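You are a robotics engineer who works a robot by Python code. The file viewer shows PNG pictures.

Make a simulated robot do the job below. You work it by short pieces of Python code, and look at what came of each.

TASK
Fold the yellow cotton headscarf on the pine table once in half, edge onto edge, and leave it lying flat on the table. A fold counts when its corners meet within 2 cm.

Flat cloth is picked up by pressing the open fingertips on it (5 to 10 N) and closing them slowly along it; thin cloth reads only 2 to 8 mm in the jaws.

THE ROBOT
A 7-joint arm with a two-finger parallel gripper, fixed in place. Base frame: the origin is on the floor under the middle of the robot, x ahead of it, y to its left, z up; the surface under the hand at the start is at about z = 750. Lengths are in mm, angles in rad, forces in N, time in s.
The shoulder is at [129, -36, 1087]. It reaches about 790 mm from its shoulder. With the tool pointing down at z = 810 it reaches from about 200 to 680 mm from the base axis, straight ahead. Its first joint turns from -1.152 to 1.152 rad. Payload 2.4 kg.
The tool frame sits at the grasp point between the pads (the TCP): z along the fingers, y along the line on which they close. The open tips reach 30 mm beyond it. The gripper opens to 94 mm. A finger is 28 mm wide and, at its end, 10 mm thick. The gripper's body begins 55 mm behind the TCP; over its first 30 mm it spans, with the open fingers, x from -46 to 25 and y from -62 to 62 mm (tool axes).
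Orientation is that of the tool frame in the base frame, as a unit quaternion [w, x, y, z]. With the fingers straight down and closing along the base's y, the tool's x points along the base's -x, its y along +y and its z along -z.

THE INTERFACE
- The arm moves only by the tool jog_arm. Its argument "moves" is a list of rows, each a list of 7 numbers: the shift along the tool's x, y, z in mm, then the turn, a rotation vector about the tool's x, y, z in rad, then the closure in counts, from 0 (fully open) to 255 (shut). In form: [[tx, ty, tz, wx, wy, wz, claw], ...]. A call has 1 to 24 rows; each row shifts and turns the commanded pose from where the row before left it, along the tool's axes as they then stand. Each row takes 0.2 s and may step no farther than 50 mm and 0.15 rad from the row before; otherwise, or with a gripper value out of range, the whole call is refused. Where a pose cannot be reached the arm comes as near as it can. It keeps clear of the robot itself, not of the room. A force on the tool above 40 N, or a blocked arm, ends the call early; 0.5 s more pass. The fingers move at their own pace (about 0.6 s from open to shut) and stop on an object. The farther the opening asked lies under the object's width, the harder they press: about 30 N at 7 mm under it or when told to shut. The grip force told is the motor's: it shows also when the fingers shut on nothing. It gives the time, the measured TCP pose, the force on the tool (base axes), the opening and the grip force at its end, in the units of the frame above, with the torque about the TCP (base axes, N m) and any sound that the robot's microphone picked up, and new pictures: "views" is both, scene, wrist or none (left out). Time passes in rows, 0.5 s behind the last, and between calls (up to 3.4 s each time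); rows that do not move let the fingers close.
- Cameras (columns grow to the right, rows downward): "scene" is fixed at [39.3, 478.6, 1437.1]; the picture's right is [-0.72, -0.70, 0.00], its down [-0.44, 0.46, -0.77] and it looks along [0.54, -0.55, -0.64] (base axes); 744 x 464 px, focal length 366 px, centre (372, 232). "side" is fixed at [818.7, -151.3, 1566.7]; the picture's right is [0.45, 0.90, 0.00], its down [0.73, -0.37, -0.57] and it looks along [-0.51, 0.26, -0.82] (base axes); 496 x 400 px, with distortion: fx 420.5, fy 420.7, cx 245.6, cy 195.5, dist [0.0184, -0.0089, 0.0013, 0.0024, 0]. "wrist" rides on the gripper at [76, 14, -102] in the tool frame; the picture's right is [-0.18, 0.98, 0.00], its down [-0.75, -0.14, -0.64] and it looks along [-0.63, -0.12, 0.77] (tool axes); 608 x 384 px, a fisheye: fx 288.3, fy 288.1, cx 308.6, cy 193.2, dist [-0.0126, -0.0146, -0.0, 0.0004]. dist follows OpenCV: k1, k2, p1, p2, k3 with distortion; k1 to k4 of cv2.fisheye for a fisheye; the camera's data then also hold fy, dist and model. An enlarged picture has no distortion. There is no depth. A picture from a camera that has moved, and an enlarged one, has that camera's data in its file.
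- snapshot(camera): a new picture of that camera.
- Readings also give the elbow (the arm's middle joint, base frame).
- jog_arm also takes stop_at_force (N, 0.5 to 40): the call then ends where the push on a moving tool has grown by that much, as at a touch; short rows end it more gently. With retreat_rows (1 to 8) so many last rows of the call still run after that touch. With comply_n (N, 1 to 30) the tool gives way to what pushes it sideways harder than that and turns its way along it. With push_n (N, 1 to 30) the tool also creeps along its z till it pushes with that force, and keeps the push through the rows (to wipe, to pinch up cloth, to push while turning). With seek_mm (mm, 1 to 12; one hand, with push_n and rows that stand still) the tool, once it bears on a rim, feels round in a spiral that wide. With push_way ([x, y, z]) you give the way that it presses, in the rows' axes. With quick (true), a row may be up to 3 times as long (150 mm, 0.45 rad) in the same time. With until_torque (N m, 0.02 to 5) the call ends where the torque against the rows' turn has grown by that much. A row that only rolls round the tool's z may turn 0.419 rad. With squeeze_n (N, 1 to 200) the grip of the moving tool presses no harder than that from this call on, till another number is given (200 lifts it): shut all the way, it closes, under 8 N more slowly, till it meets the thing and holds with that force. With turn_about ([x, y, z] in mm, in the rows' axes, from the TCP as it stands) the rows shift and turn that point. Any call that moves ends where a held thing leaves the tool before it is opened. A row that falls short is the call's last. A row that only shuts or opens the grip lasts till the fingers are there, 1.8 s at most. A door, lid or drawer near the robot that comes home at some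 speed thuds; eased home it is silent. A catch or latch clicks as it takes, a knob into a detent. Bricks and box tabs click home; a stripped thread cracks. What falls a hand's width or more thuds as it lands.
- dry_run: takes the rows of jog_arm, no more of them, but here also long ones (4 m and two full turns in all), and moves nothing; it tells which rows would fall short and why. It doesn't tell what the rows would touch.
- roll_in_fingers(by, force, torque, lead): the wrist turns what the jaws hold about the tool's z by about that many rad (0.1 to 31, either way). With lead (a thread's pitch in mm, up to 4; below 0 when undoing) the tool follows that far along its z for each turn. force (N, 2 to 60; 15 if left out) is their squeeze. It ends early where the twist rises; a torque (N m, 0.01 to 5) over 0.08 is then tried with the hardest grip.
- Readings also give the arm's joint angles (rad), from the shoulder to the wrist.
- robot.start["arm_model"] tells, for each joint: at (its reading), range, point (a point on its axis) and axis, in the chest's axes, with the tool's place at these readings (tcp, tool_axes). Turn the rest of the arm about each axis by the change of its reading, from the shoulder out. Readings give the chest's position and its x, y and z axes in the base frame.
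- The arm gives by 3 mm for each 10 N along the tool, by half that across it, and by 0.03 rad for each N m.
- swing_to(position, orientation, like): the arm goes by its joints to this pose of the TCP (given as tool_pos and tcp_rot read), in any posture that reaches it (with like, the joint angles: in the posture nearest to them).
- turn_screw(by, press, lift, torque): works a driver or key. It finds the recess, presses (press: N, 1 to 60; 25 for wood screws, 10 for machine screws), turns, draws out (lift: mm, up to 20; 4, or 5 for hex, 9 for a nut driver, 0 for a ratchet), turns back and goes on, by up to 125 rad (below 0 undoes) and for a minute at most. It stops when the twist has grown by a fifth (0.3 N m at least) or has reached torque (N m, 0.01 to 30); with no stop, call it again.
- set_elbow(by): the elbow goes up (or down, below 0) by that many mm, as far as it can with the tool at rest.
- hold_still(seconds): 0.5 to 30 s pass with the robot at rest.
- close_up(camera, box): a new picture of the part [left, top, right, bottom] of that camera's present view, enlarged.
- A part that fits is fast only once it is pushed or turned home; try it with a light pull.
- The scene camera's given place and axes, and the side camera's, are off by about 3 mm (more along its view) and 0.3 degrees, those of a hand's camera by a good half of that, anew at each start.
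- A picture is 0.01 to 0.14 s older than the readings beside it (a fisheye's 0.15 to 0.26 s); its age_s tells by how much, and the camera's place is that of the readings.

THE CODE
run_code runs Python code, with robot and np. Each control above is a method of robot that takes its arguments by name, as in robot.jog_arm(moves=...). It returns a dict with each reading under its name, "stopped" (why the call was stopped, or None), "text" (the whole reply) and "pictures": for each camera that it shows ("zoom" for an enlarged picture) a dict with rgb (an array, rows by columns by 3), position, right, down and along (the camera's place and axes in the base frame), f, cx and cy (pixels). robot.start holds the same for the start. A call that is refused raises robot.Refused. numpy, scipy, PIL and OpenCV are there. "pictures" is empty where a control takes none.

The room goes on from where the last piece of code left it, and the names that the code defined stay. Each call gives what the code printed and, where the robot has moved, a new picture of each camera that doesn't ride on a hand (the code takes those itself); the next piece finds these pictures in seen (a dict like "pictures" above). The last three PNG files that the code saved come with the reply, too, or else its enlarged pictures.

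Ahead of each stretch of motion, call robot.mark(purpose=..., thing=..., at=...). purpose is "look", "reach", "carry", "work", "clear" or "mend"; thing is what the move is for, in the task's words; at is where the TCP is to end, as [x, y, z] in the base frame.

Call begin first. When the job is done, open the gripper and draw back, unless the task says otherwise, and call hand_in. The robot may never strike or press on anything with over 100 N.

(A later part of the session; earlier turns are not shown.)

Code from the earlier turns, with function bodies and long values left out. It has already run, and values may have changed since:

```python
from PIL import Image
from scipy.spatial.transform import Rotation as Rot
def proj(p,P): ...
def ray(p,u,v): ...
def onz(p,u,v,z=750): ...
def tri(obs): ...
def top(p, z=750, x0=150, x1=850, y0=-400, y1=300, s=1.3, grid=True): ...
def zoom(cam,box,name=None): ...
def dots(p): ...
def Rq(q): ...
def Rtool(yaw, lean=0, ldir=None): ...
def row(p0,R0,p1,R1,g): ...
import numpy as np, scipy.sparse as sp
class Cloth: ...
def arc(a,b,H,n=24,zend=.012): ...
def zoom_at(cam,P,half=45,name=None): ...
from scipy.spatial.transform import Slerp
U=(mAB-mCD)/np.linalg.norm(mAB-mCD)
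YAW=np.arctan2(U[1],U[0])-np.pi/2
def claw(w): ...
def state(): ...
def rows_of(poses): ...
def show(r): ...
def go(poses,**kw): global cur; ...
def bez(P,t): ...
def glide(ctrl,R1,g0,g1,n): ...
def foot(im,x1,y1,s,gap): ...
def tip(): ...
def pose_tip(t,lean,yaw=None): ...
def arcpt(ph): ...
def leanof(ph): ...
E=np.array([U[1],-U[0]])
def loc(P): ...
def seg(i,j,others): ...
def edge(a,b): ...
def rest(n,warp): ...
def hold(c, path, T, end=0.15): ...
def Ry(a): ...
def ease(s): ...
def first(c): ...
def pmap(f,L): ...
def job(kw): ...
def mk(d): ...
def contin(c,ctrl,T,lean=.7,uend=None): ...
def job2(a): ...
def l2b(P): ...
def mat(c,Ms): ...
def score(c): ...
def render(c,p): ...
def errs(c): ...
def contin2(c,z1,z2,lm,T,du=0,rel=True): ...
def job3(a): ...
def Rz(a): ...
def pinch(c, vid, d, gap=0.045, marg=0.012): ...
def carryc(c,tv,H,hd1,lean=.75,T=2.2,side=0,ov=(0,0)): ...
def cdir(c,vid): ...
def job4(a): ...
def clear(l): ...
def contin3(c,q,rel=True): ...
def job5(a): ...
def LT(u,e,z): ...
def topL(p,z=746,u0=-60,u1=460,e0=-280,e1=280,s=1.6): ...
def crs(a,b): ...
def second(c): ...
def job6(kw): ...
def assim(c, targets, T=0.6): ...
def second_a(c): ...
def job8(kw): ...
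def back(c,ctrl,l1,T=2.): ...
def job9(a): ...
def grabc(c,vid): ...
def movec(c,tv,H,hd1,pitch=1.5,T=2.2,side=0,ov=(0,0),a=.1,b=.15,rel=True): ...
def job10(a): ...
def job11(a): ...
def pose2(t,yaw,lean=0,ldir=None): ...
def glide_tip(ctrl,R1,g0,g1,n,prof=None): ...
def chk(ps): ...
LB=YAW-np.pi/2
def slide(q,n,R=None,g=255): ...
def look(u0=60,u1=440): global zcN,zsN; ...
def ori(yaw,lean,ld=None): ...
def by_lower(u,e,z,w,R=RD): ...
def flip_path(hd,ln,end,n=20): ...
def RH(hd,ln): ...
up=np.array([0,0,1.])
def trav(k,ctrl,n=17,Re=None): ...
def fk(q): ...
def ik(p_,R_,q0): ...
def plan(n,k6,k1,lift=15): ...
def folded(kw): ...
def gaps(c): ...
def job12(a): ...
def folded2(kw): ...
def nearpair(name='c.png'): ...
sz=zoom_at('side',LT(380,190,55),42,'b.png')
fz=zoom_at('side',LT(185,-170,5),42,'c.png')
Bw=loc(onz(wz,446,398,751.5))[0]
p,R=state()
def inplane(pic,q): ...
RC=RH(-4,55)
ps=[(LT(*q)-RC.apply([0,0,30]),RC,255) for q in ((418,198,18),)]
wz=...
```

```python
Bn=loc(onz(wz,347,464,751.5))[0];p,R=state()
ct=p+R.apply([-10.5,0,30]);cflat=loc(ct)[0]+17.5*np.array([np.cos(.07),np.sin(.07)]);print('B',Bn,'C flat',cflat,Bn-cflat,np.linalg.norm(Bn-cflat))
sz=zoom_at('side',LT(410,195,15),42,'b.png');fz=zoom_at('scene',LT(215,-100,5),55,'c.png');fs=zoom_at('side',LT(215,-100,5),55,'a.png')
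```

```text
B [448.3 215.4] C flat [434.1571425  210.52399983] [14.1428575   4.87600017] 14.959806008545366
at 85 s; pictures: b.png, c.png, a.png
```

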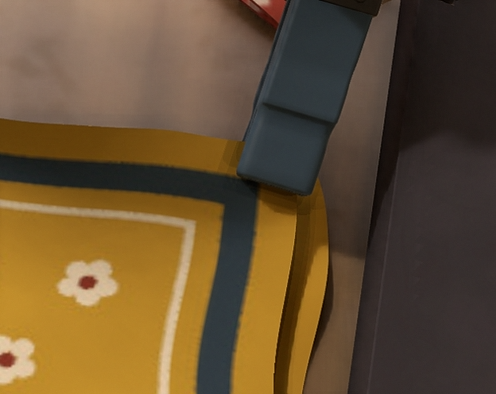

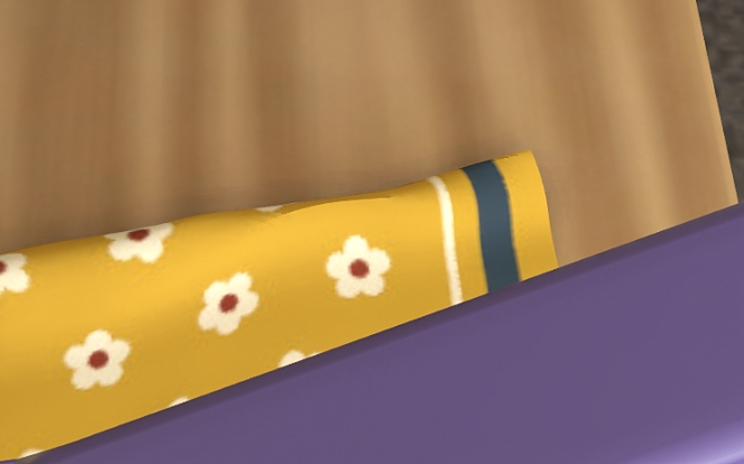

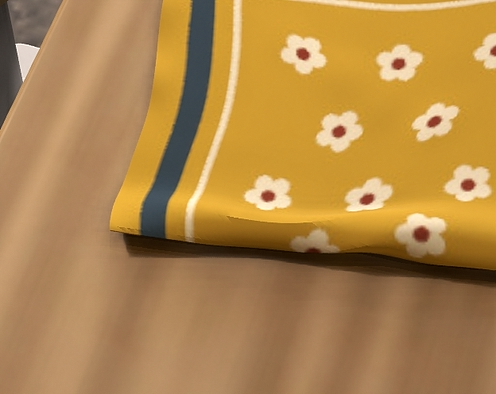

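```python
q0=LT(424.5,196,18)-RC.apply([0,0,30]);ax=RC.apply([0,0,1])
psA=[(q0,RC,255)]*2
psB=[(q0+up*h,RC,claw(14)) for h in (1,2,2)]+[(q0-ax*d+up*h,RC,claw(14)) for d,h in ((6,2),(15,3),(25,5))]
t1=psB[-1][0]+RC.apply([0,0,30]);RE=Rtool(YAW-.2,.25,LB);sl=Slerp([0,1],Rot.concatenate([RC,RE]));n=14
for i in range(1,n+1):
    s=i/n;s2=np.sin(np.pi/2*s)*.35+.65*ease(s);t=bez([t1,LT(462,185,70),LT(480,100,170),LT(490,40,215)],s2);Ri=sl(.4*s+.6*ease(s))
    psB.append((t-Ri.apply([0,0,30]),Ri,claw(14+80*ease(s))))
if chk(psA+psB):
    robot.mark(purpose='work',thing='draw the far corner of the yellow headscarf onto its partner',at=[float(v) for v in q0])
    r=go(psA,views='wrist');wz=zoom('wrist',[240,50,450,210],'w.png');look(u0=140,u1=490);nearpair()
```

```text
29.5 0.069 every row is in reach
{'stopped': None, 'time': 85.6, 'tool_pos': [461.5, 414.4, 786.2], 'tcp_rot': [0.163, -0.317, 0.829, -0.431], 'ft_force': [1.1, -0.3, -1.3], 'grip_width': 1.8, 'grip_force': 30.2, 'joint angles': [-0.902, -0.106, 1.73, 0.52, -0.927, 1.386, 0.702]}
[[425.  193.7]] 768.9
at 86 s; pictures: scene, side, b.png, a.png, c.png
```

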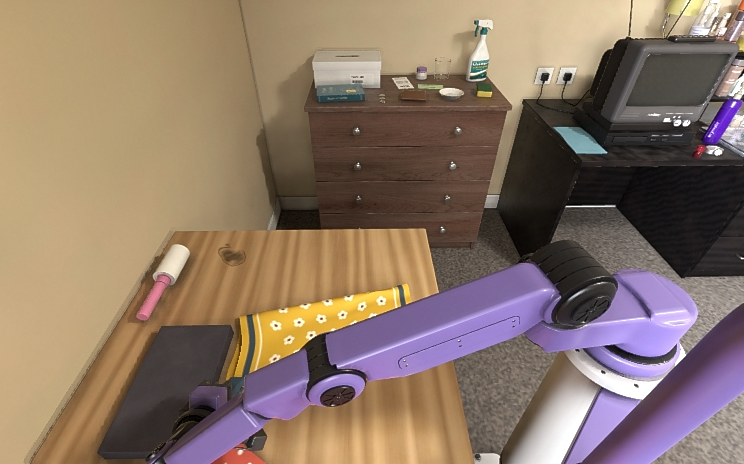

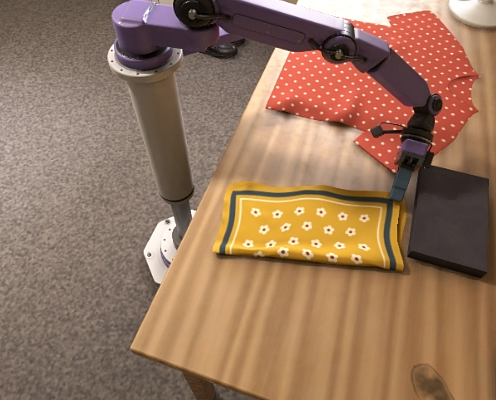

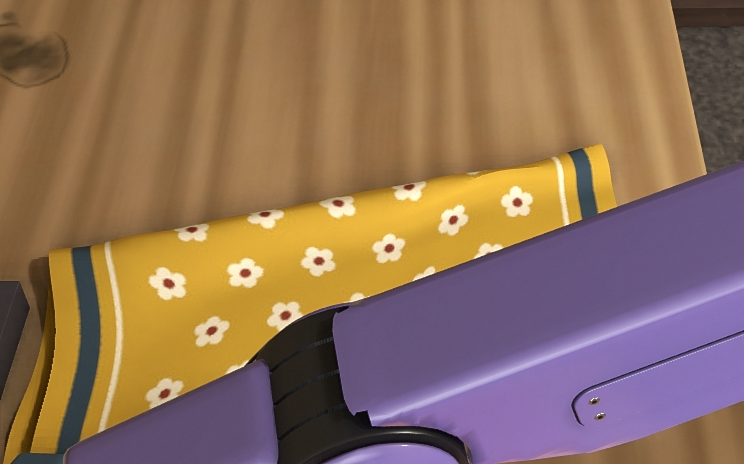

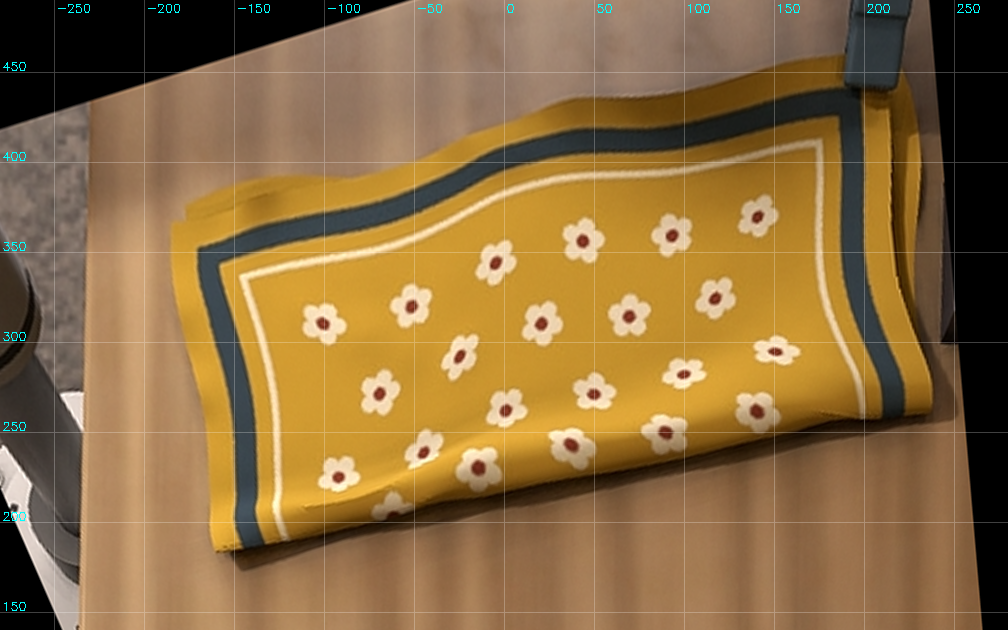

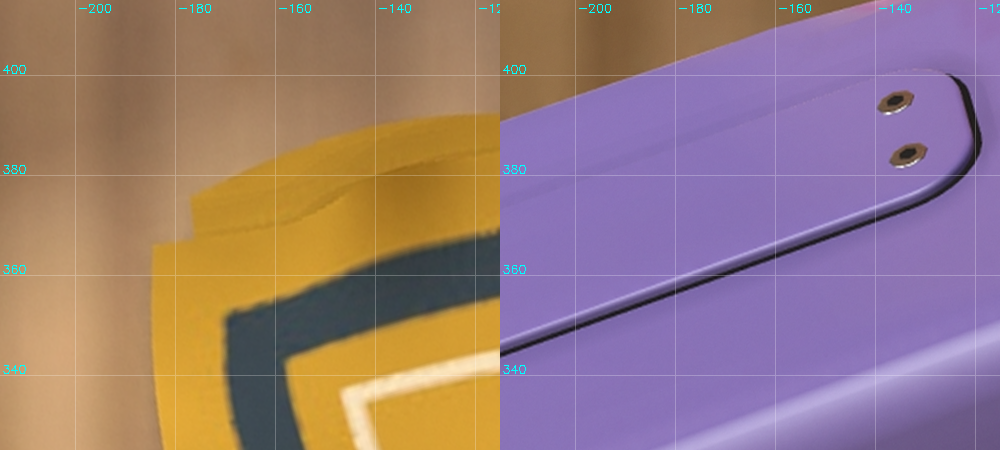

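```python
im=wz['rgb'].astype(float);m=(im[...,2]/(im[...,0]+1)<.3)&(im[...,0]>90)&(im[...,1]/(im[...,0]+1)>.6)
yy,xx=np.nonzero(m[350:540,280:420]);k=np.argmax(xx+yy);q=(xx[k]+280,yy[k]+350);Bn=loc(onz(wz,*q,751.5))[0]
p,R=state();ct=p+R.apply([-10.5,0,30]);cflat=loc(ct)[0]+17.5*np.array([np.cos(.07),np.sin(.07)]);print(q,'B',Bn,'C flat',cflat,Bn-cflat,np.linalg.norm(Bn-cflat))
Image.fromarray(wz['rgb']).save('w.png')
```

```text
(np.int64(339), np.int64(465)) B [450.7 216.1] C flat [441.7571425  205.32399983] [ 8.9428575  10.77600017] 14.003459568413998
at 86 s; pictures: w.png
```

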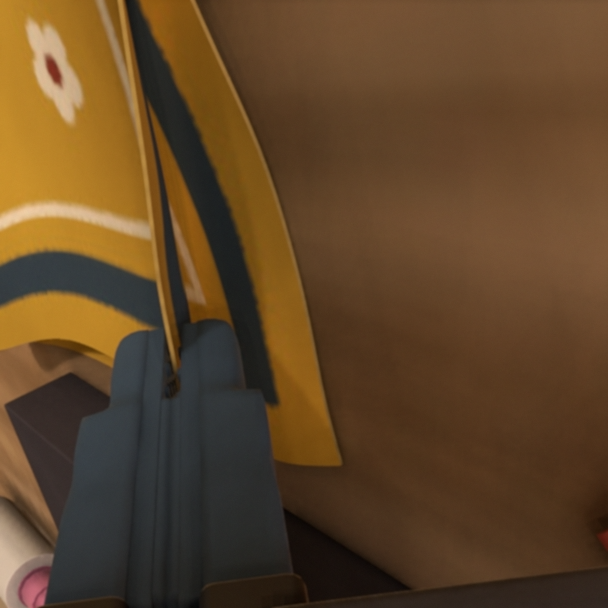

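```python
dq=np.r_[U*4+E*3,0]
psR=[(psA[0][0]+dq+np.r_[E*2,0],RC,255)]*2+[(a+(dq+np.r_[E*2,0])*max(0,1-max(0,i-5)/6),b,c) for i,(a,b,c) in enumerate(psB)]
if chk(psR):
    robot.mark(purpose='clear',thing='yellow headscarf',at=[float(v) for v in psR[-1][0]])
    r=go(psR,views='wrist');w=r['pictures']['wrist'];Image.fromarray(w['rgb']).save('w.png');look(u0=140,u1=490)
```

```text
29.5 0.069 every row is in reach
{'stopped': None, 'time': 90.3, 'tool_pos': [320.0, 337.7, 993.3], 'tcp_rot': [0.062, -0.298, 0.946, -0.11], 'ft_force': [0.2, 1.2, -0.1], 'grip_width': 93.3, 'grip_force': 0.0, 'joint angles': [-0.45, -0.642, 0.466, 1.951, -0.339, 0.824, 0.724]}
[[490.5  42.2]] 964.3
at 90 s; pictures: scene, side, w.png, b.png, a.png
```

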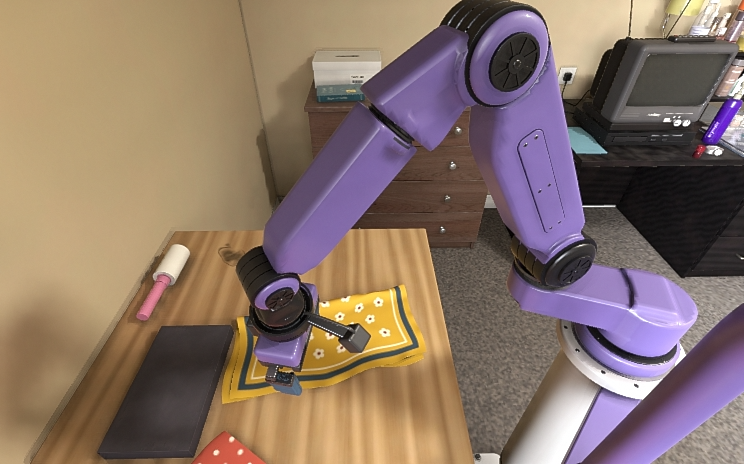

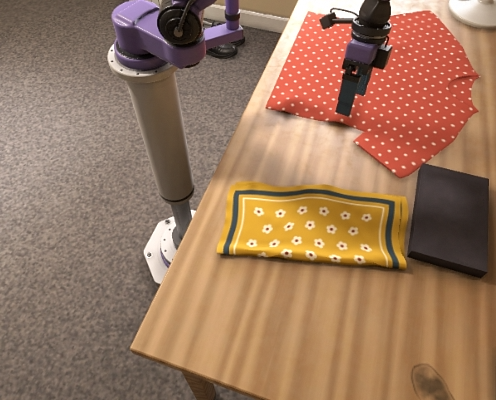

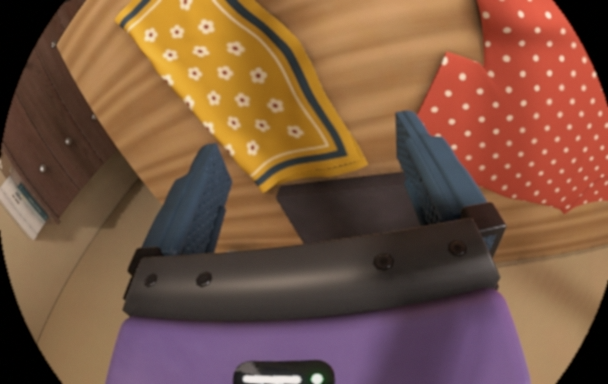

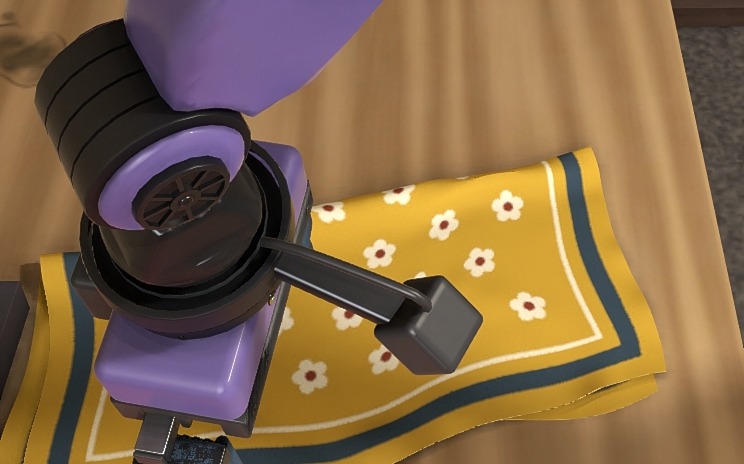

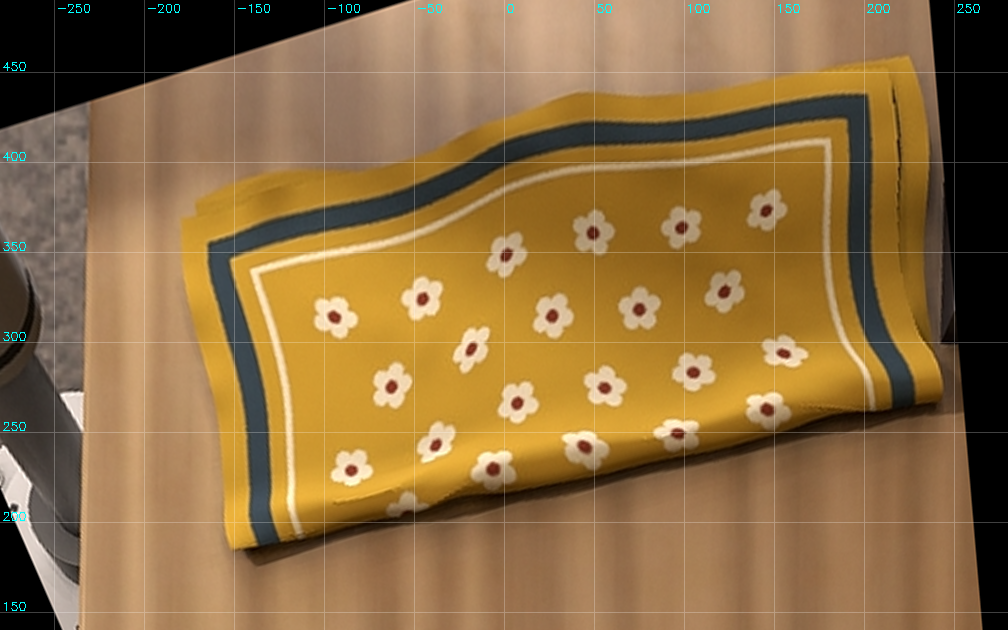

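```python
Z={}
rw=[]
for nm,(u,e_) in (('near',(372,-172)),('far',(450,215))):
    r_=[]
    for cam,hf in (('side',42),('scene',55)):
        Z[nm,cam]=zoom_at(cam,LT(u,e_,0),hf);r_.append(topL(Z[nm,cam],745.5,u-35,u+35,e_-35,e_+35,s=7))
    rw.append(np.hstack(r_))
Image.fromarray(np.vstack(rw)).save('a.png')
s1=zoom('side',[205,165,420,300],'b.png');w1=zoom('wrist',[100,0,390,200],'c.png')
ds=dots(s1);dw_=dots(w1);dc=dots(zcN)
for other,dd in ((zcN,dc),(w1,dw_)):
    out=[]
    for d in ds:
        best=None
        for d2 in dd:
            X,er=tri([(s1,*d),(other,*d2)])
            if er[0]<3.5 and 738<X[2]<790 and (best is None or er[0]<best[1]):best=(X,er[0])
        if best:out.append([*loc(best[0])[0].round(),round(best[0][2])])
    print(np.array(out).astype(int).tolist())
```

```text
code3:9: RuntimeWarning: divide by zero encountered in divide
  m=(G/R<0.55)&(R>70)&(R>B*1.6)
code3:9: RuntimeWarning: invalid value encountered in divide
  m=(G/R<0.55)&(R>70)&(R>B*1.6)
[[348, 0, 747], [360, 48, 747], [313, -95, 748], [314, 26, 746], [275, -63, 747], [266, 7, 747], [228, -85, 748], [242, -38, 747], [221, -6, 761], [234, 44, 760]]
[[345, 1, 750], [358, 49, 750], [311, -94, 751], [321, -46, 750], [360, 98, 750], [370, 145, 750], [312, 26, 750], [293, -18, 751], [273, -63, 750], [316, 74, 750], [264, 7, 750], [272, 56, 750], [226, -85, 751], [240, -38, 750], [290, 155, 752]]
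at 90 s; pictures: a.png, b.png, c.png
```

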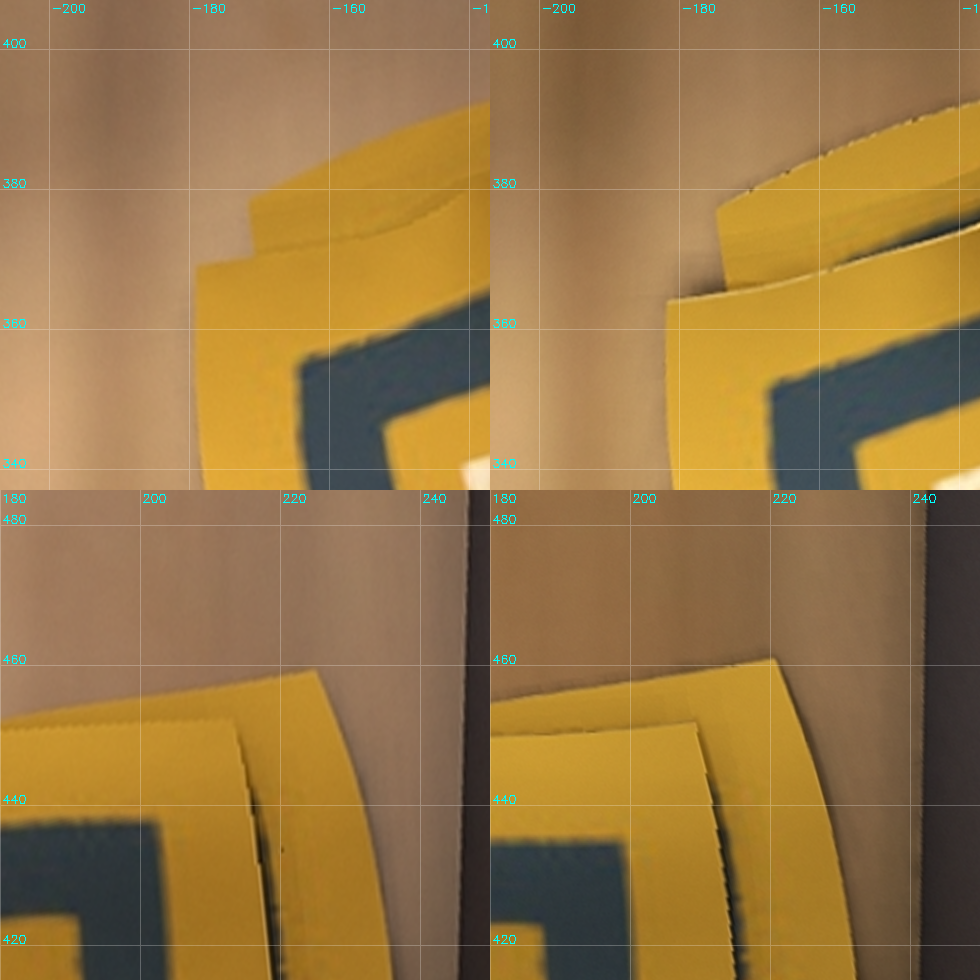

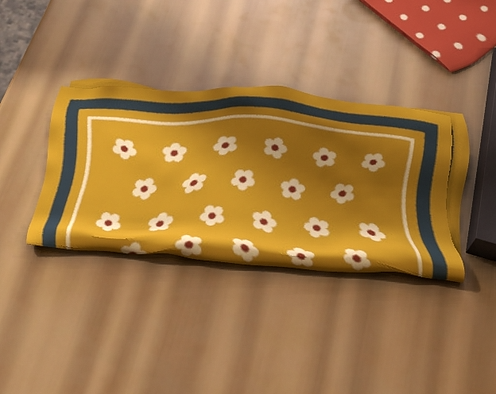

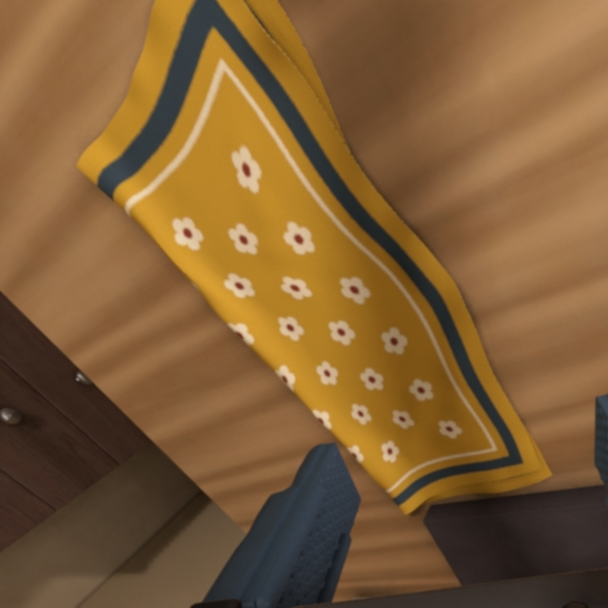

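```python
cur=robot.hold_still(seconds=3);rw=[]
for nm,(u,e_) in (('near',(372,-172)),('far',(450,215))):
    rw.append(np.hstack([topL(zoom_at(cam,LT(u,e_,0),hf),745.5,u-35,u+35,e_-35,e_+35,s=7) for cam,hf in (('side',42),('scene',55))]))
Image.fromarray(np.vstack(rw)).save('a.png');print(cur['grip_width'],cur['tool_pos'])
```

```text
93.3 [320.2, 337.7, 993.2]
at 93 s; pictures: scene, side, a.png
```

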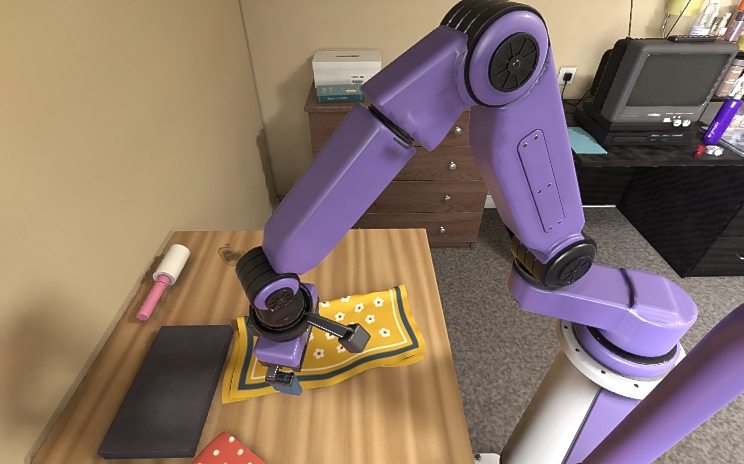

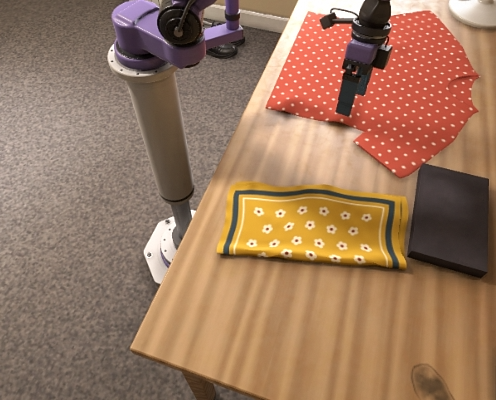

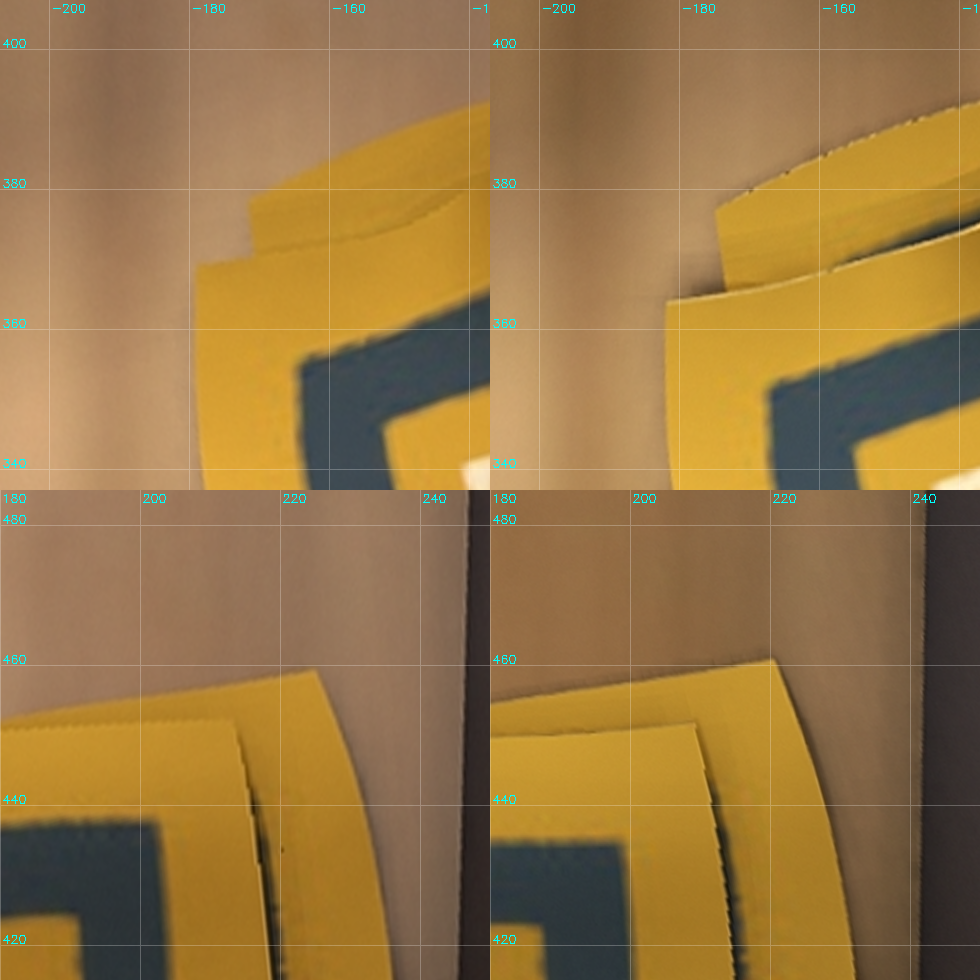

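Request:
hand_in()

```text
Handed in.
```

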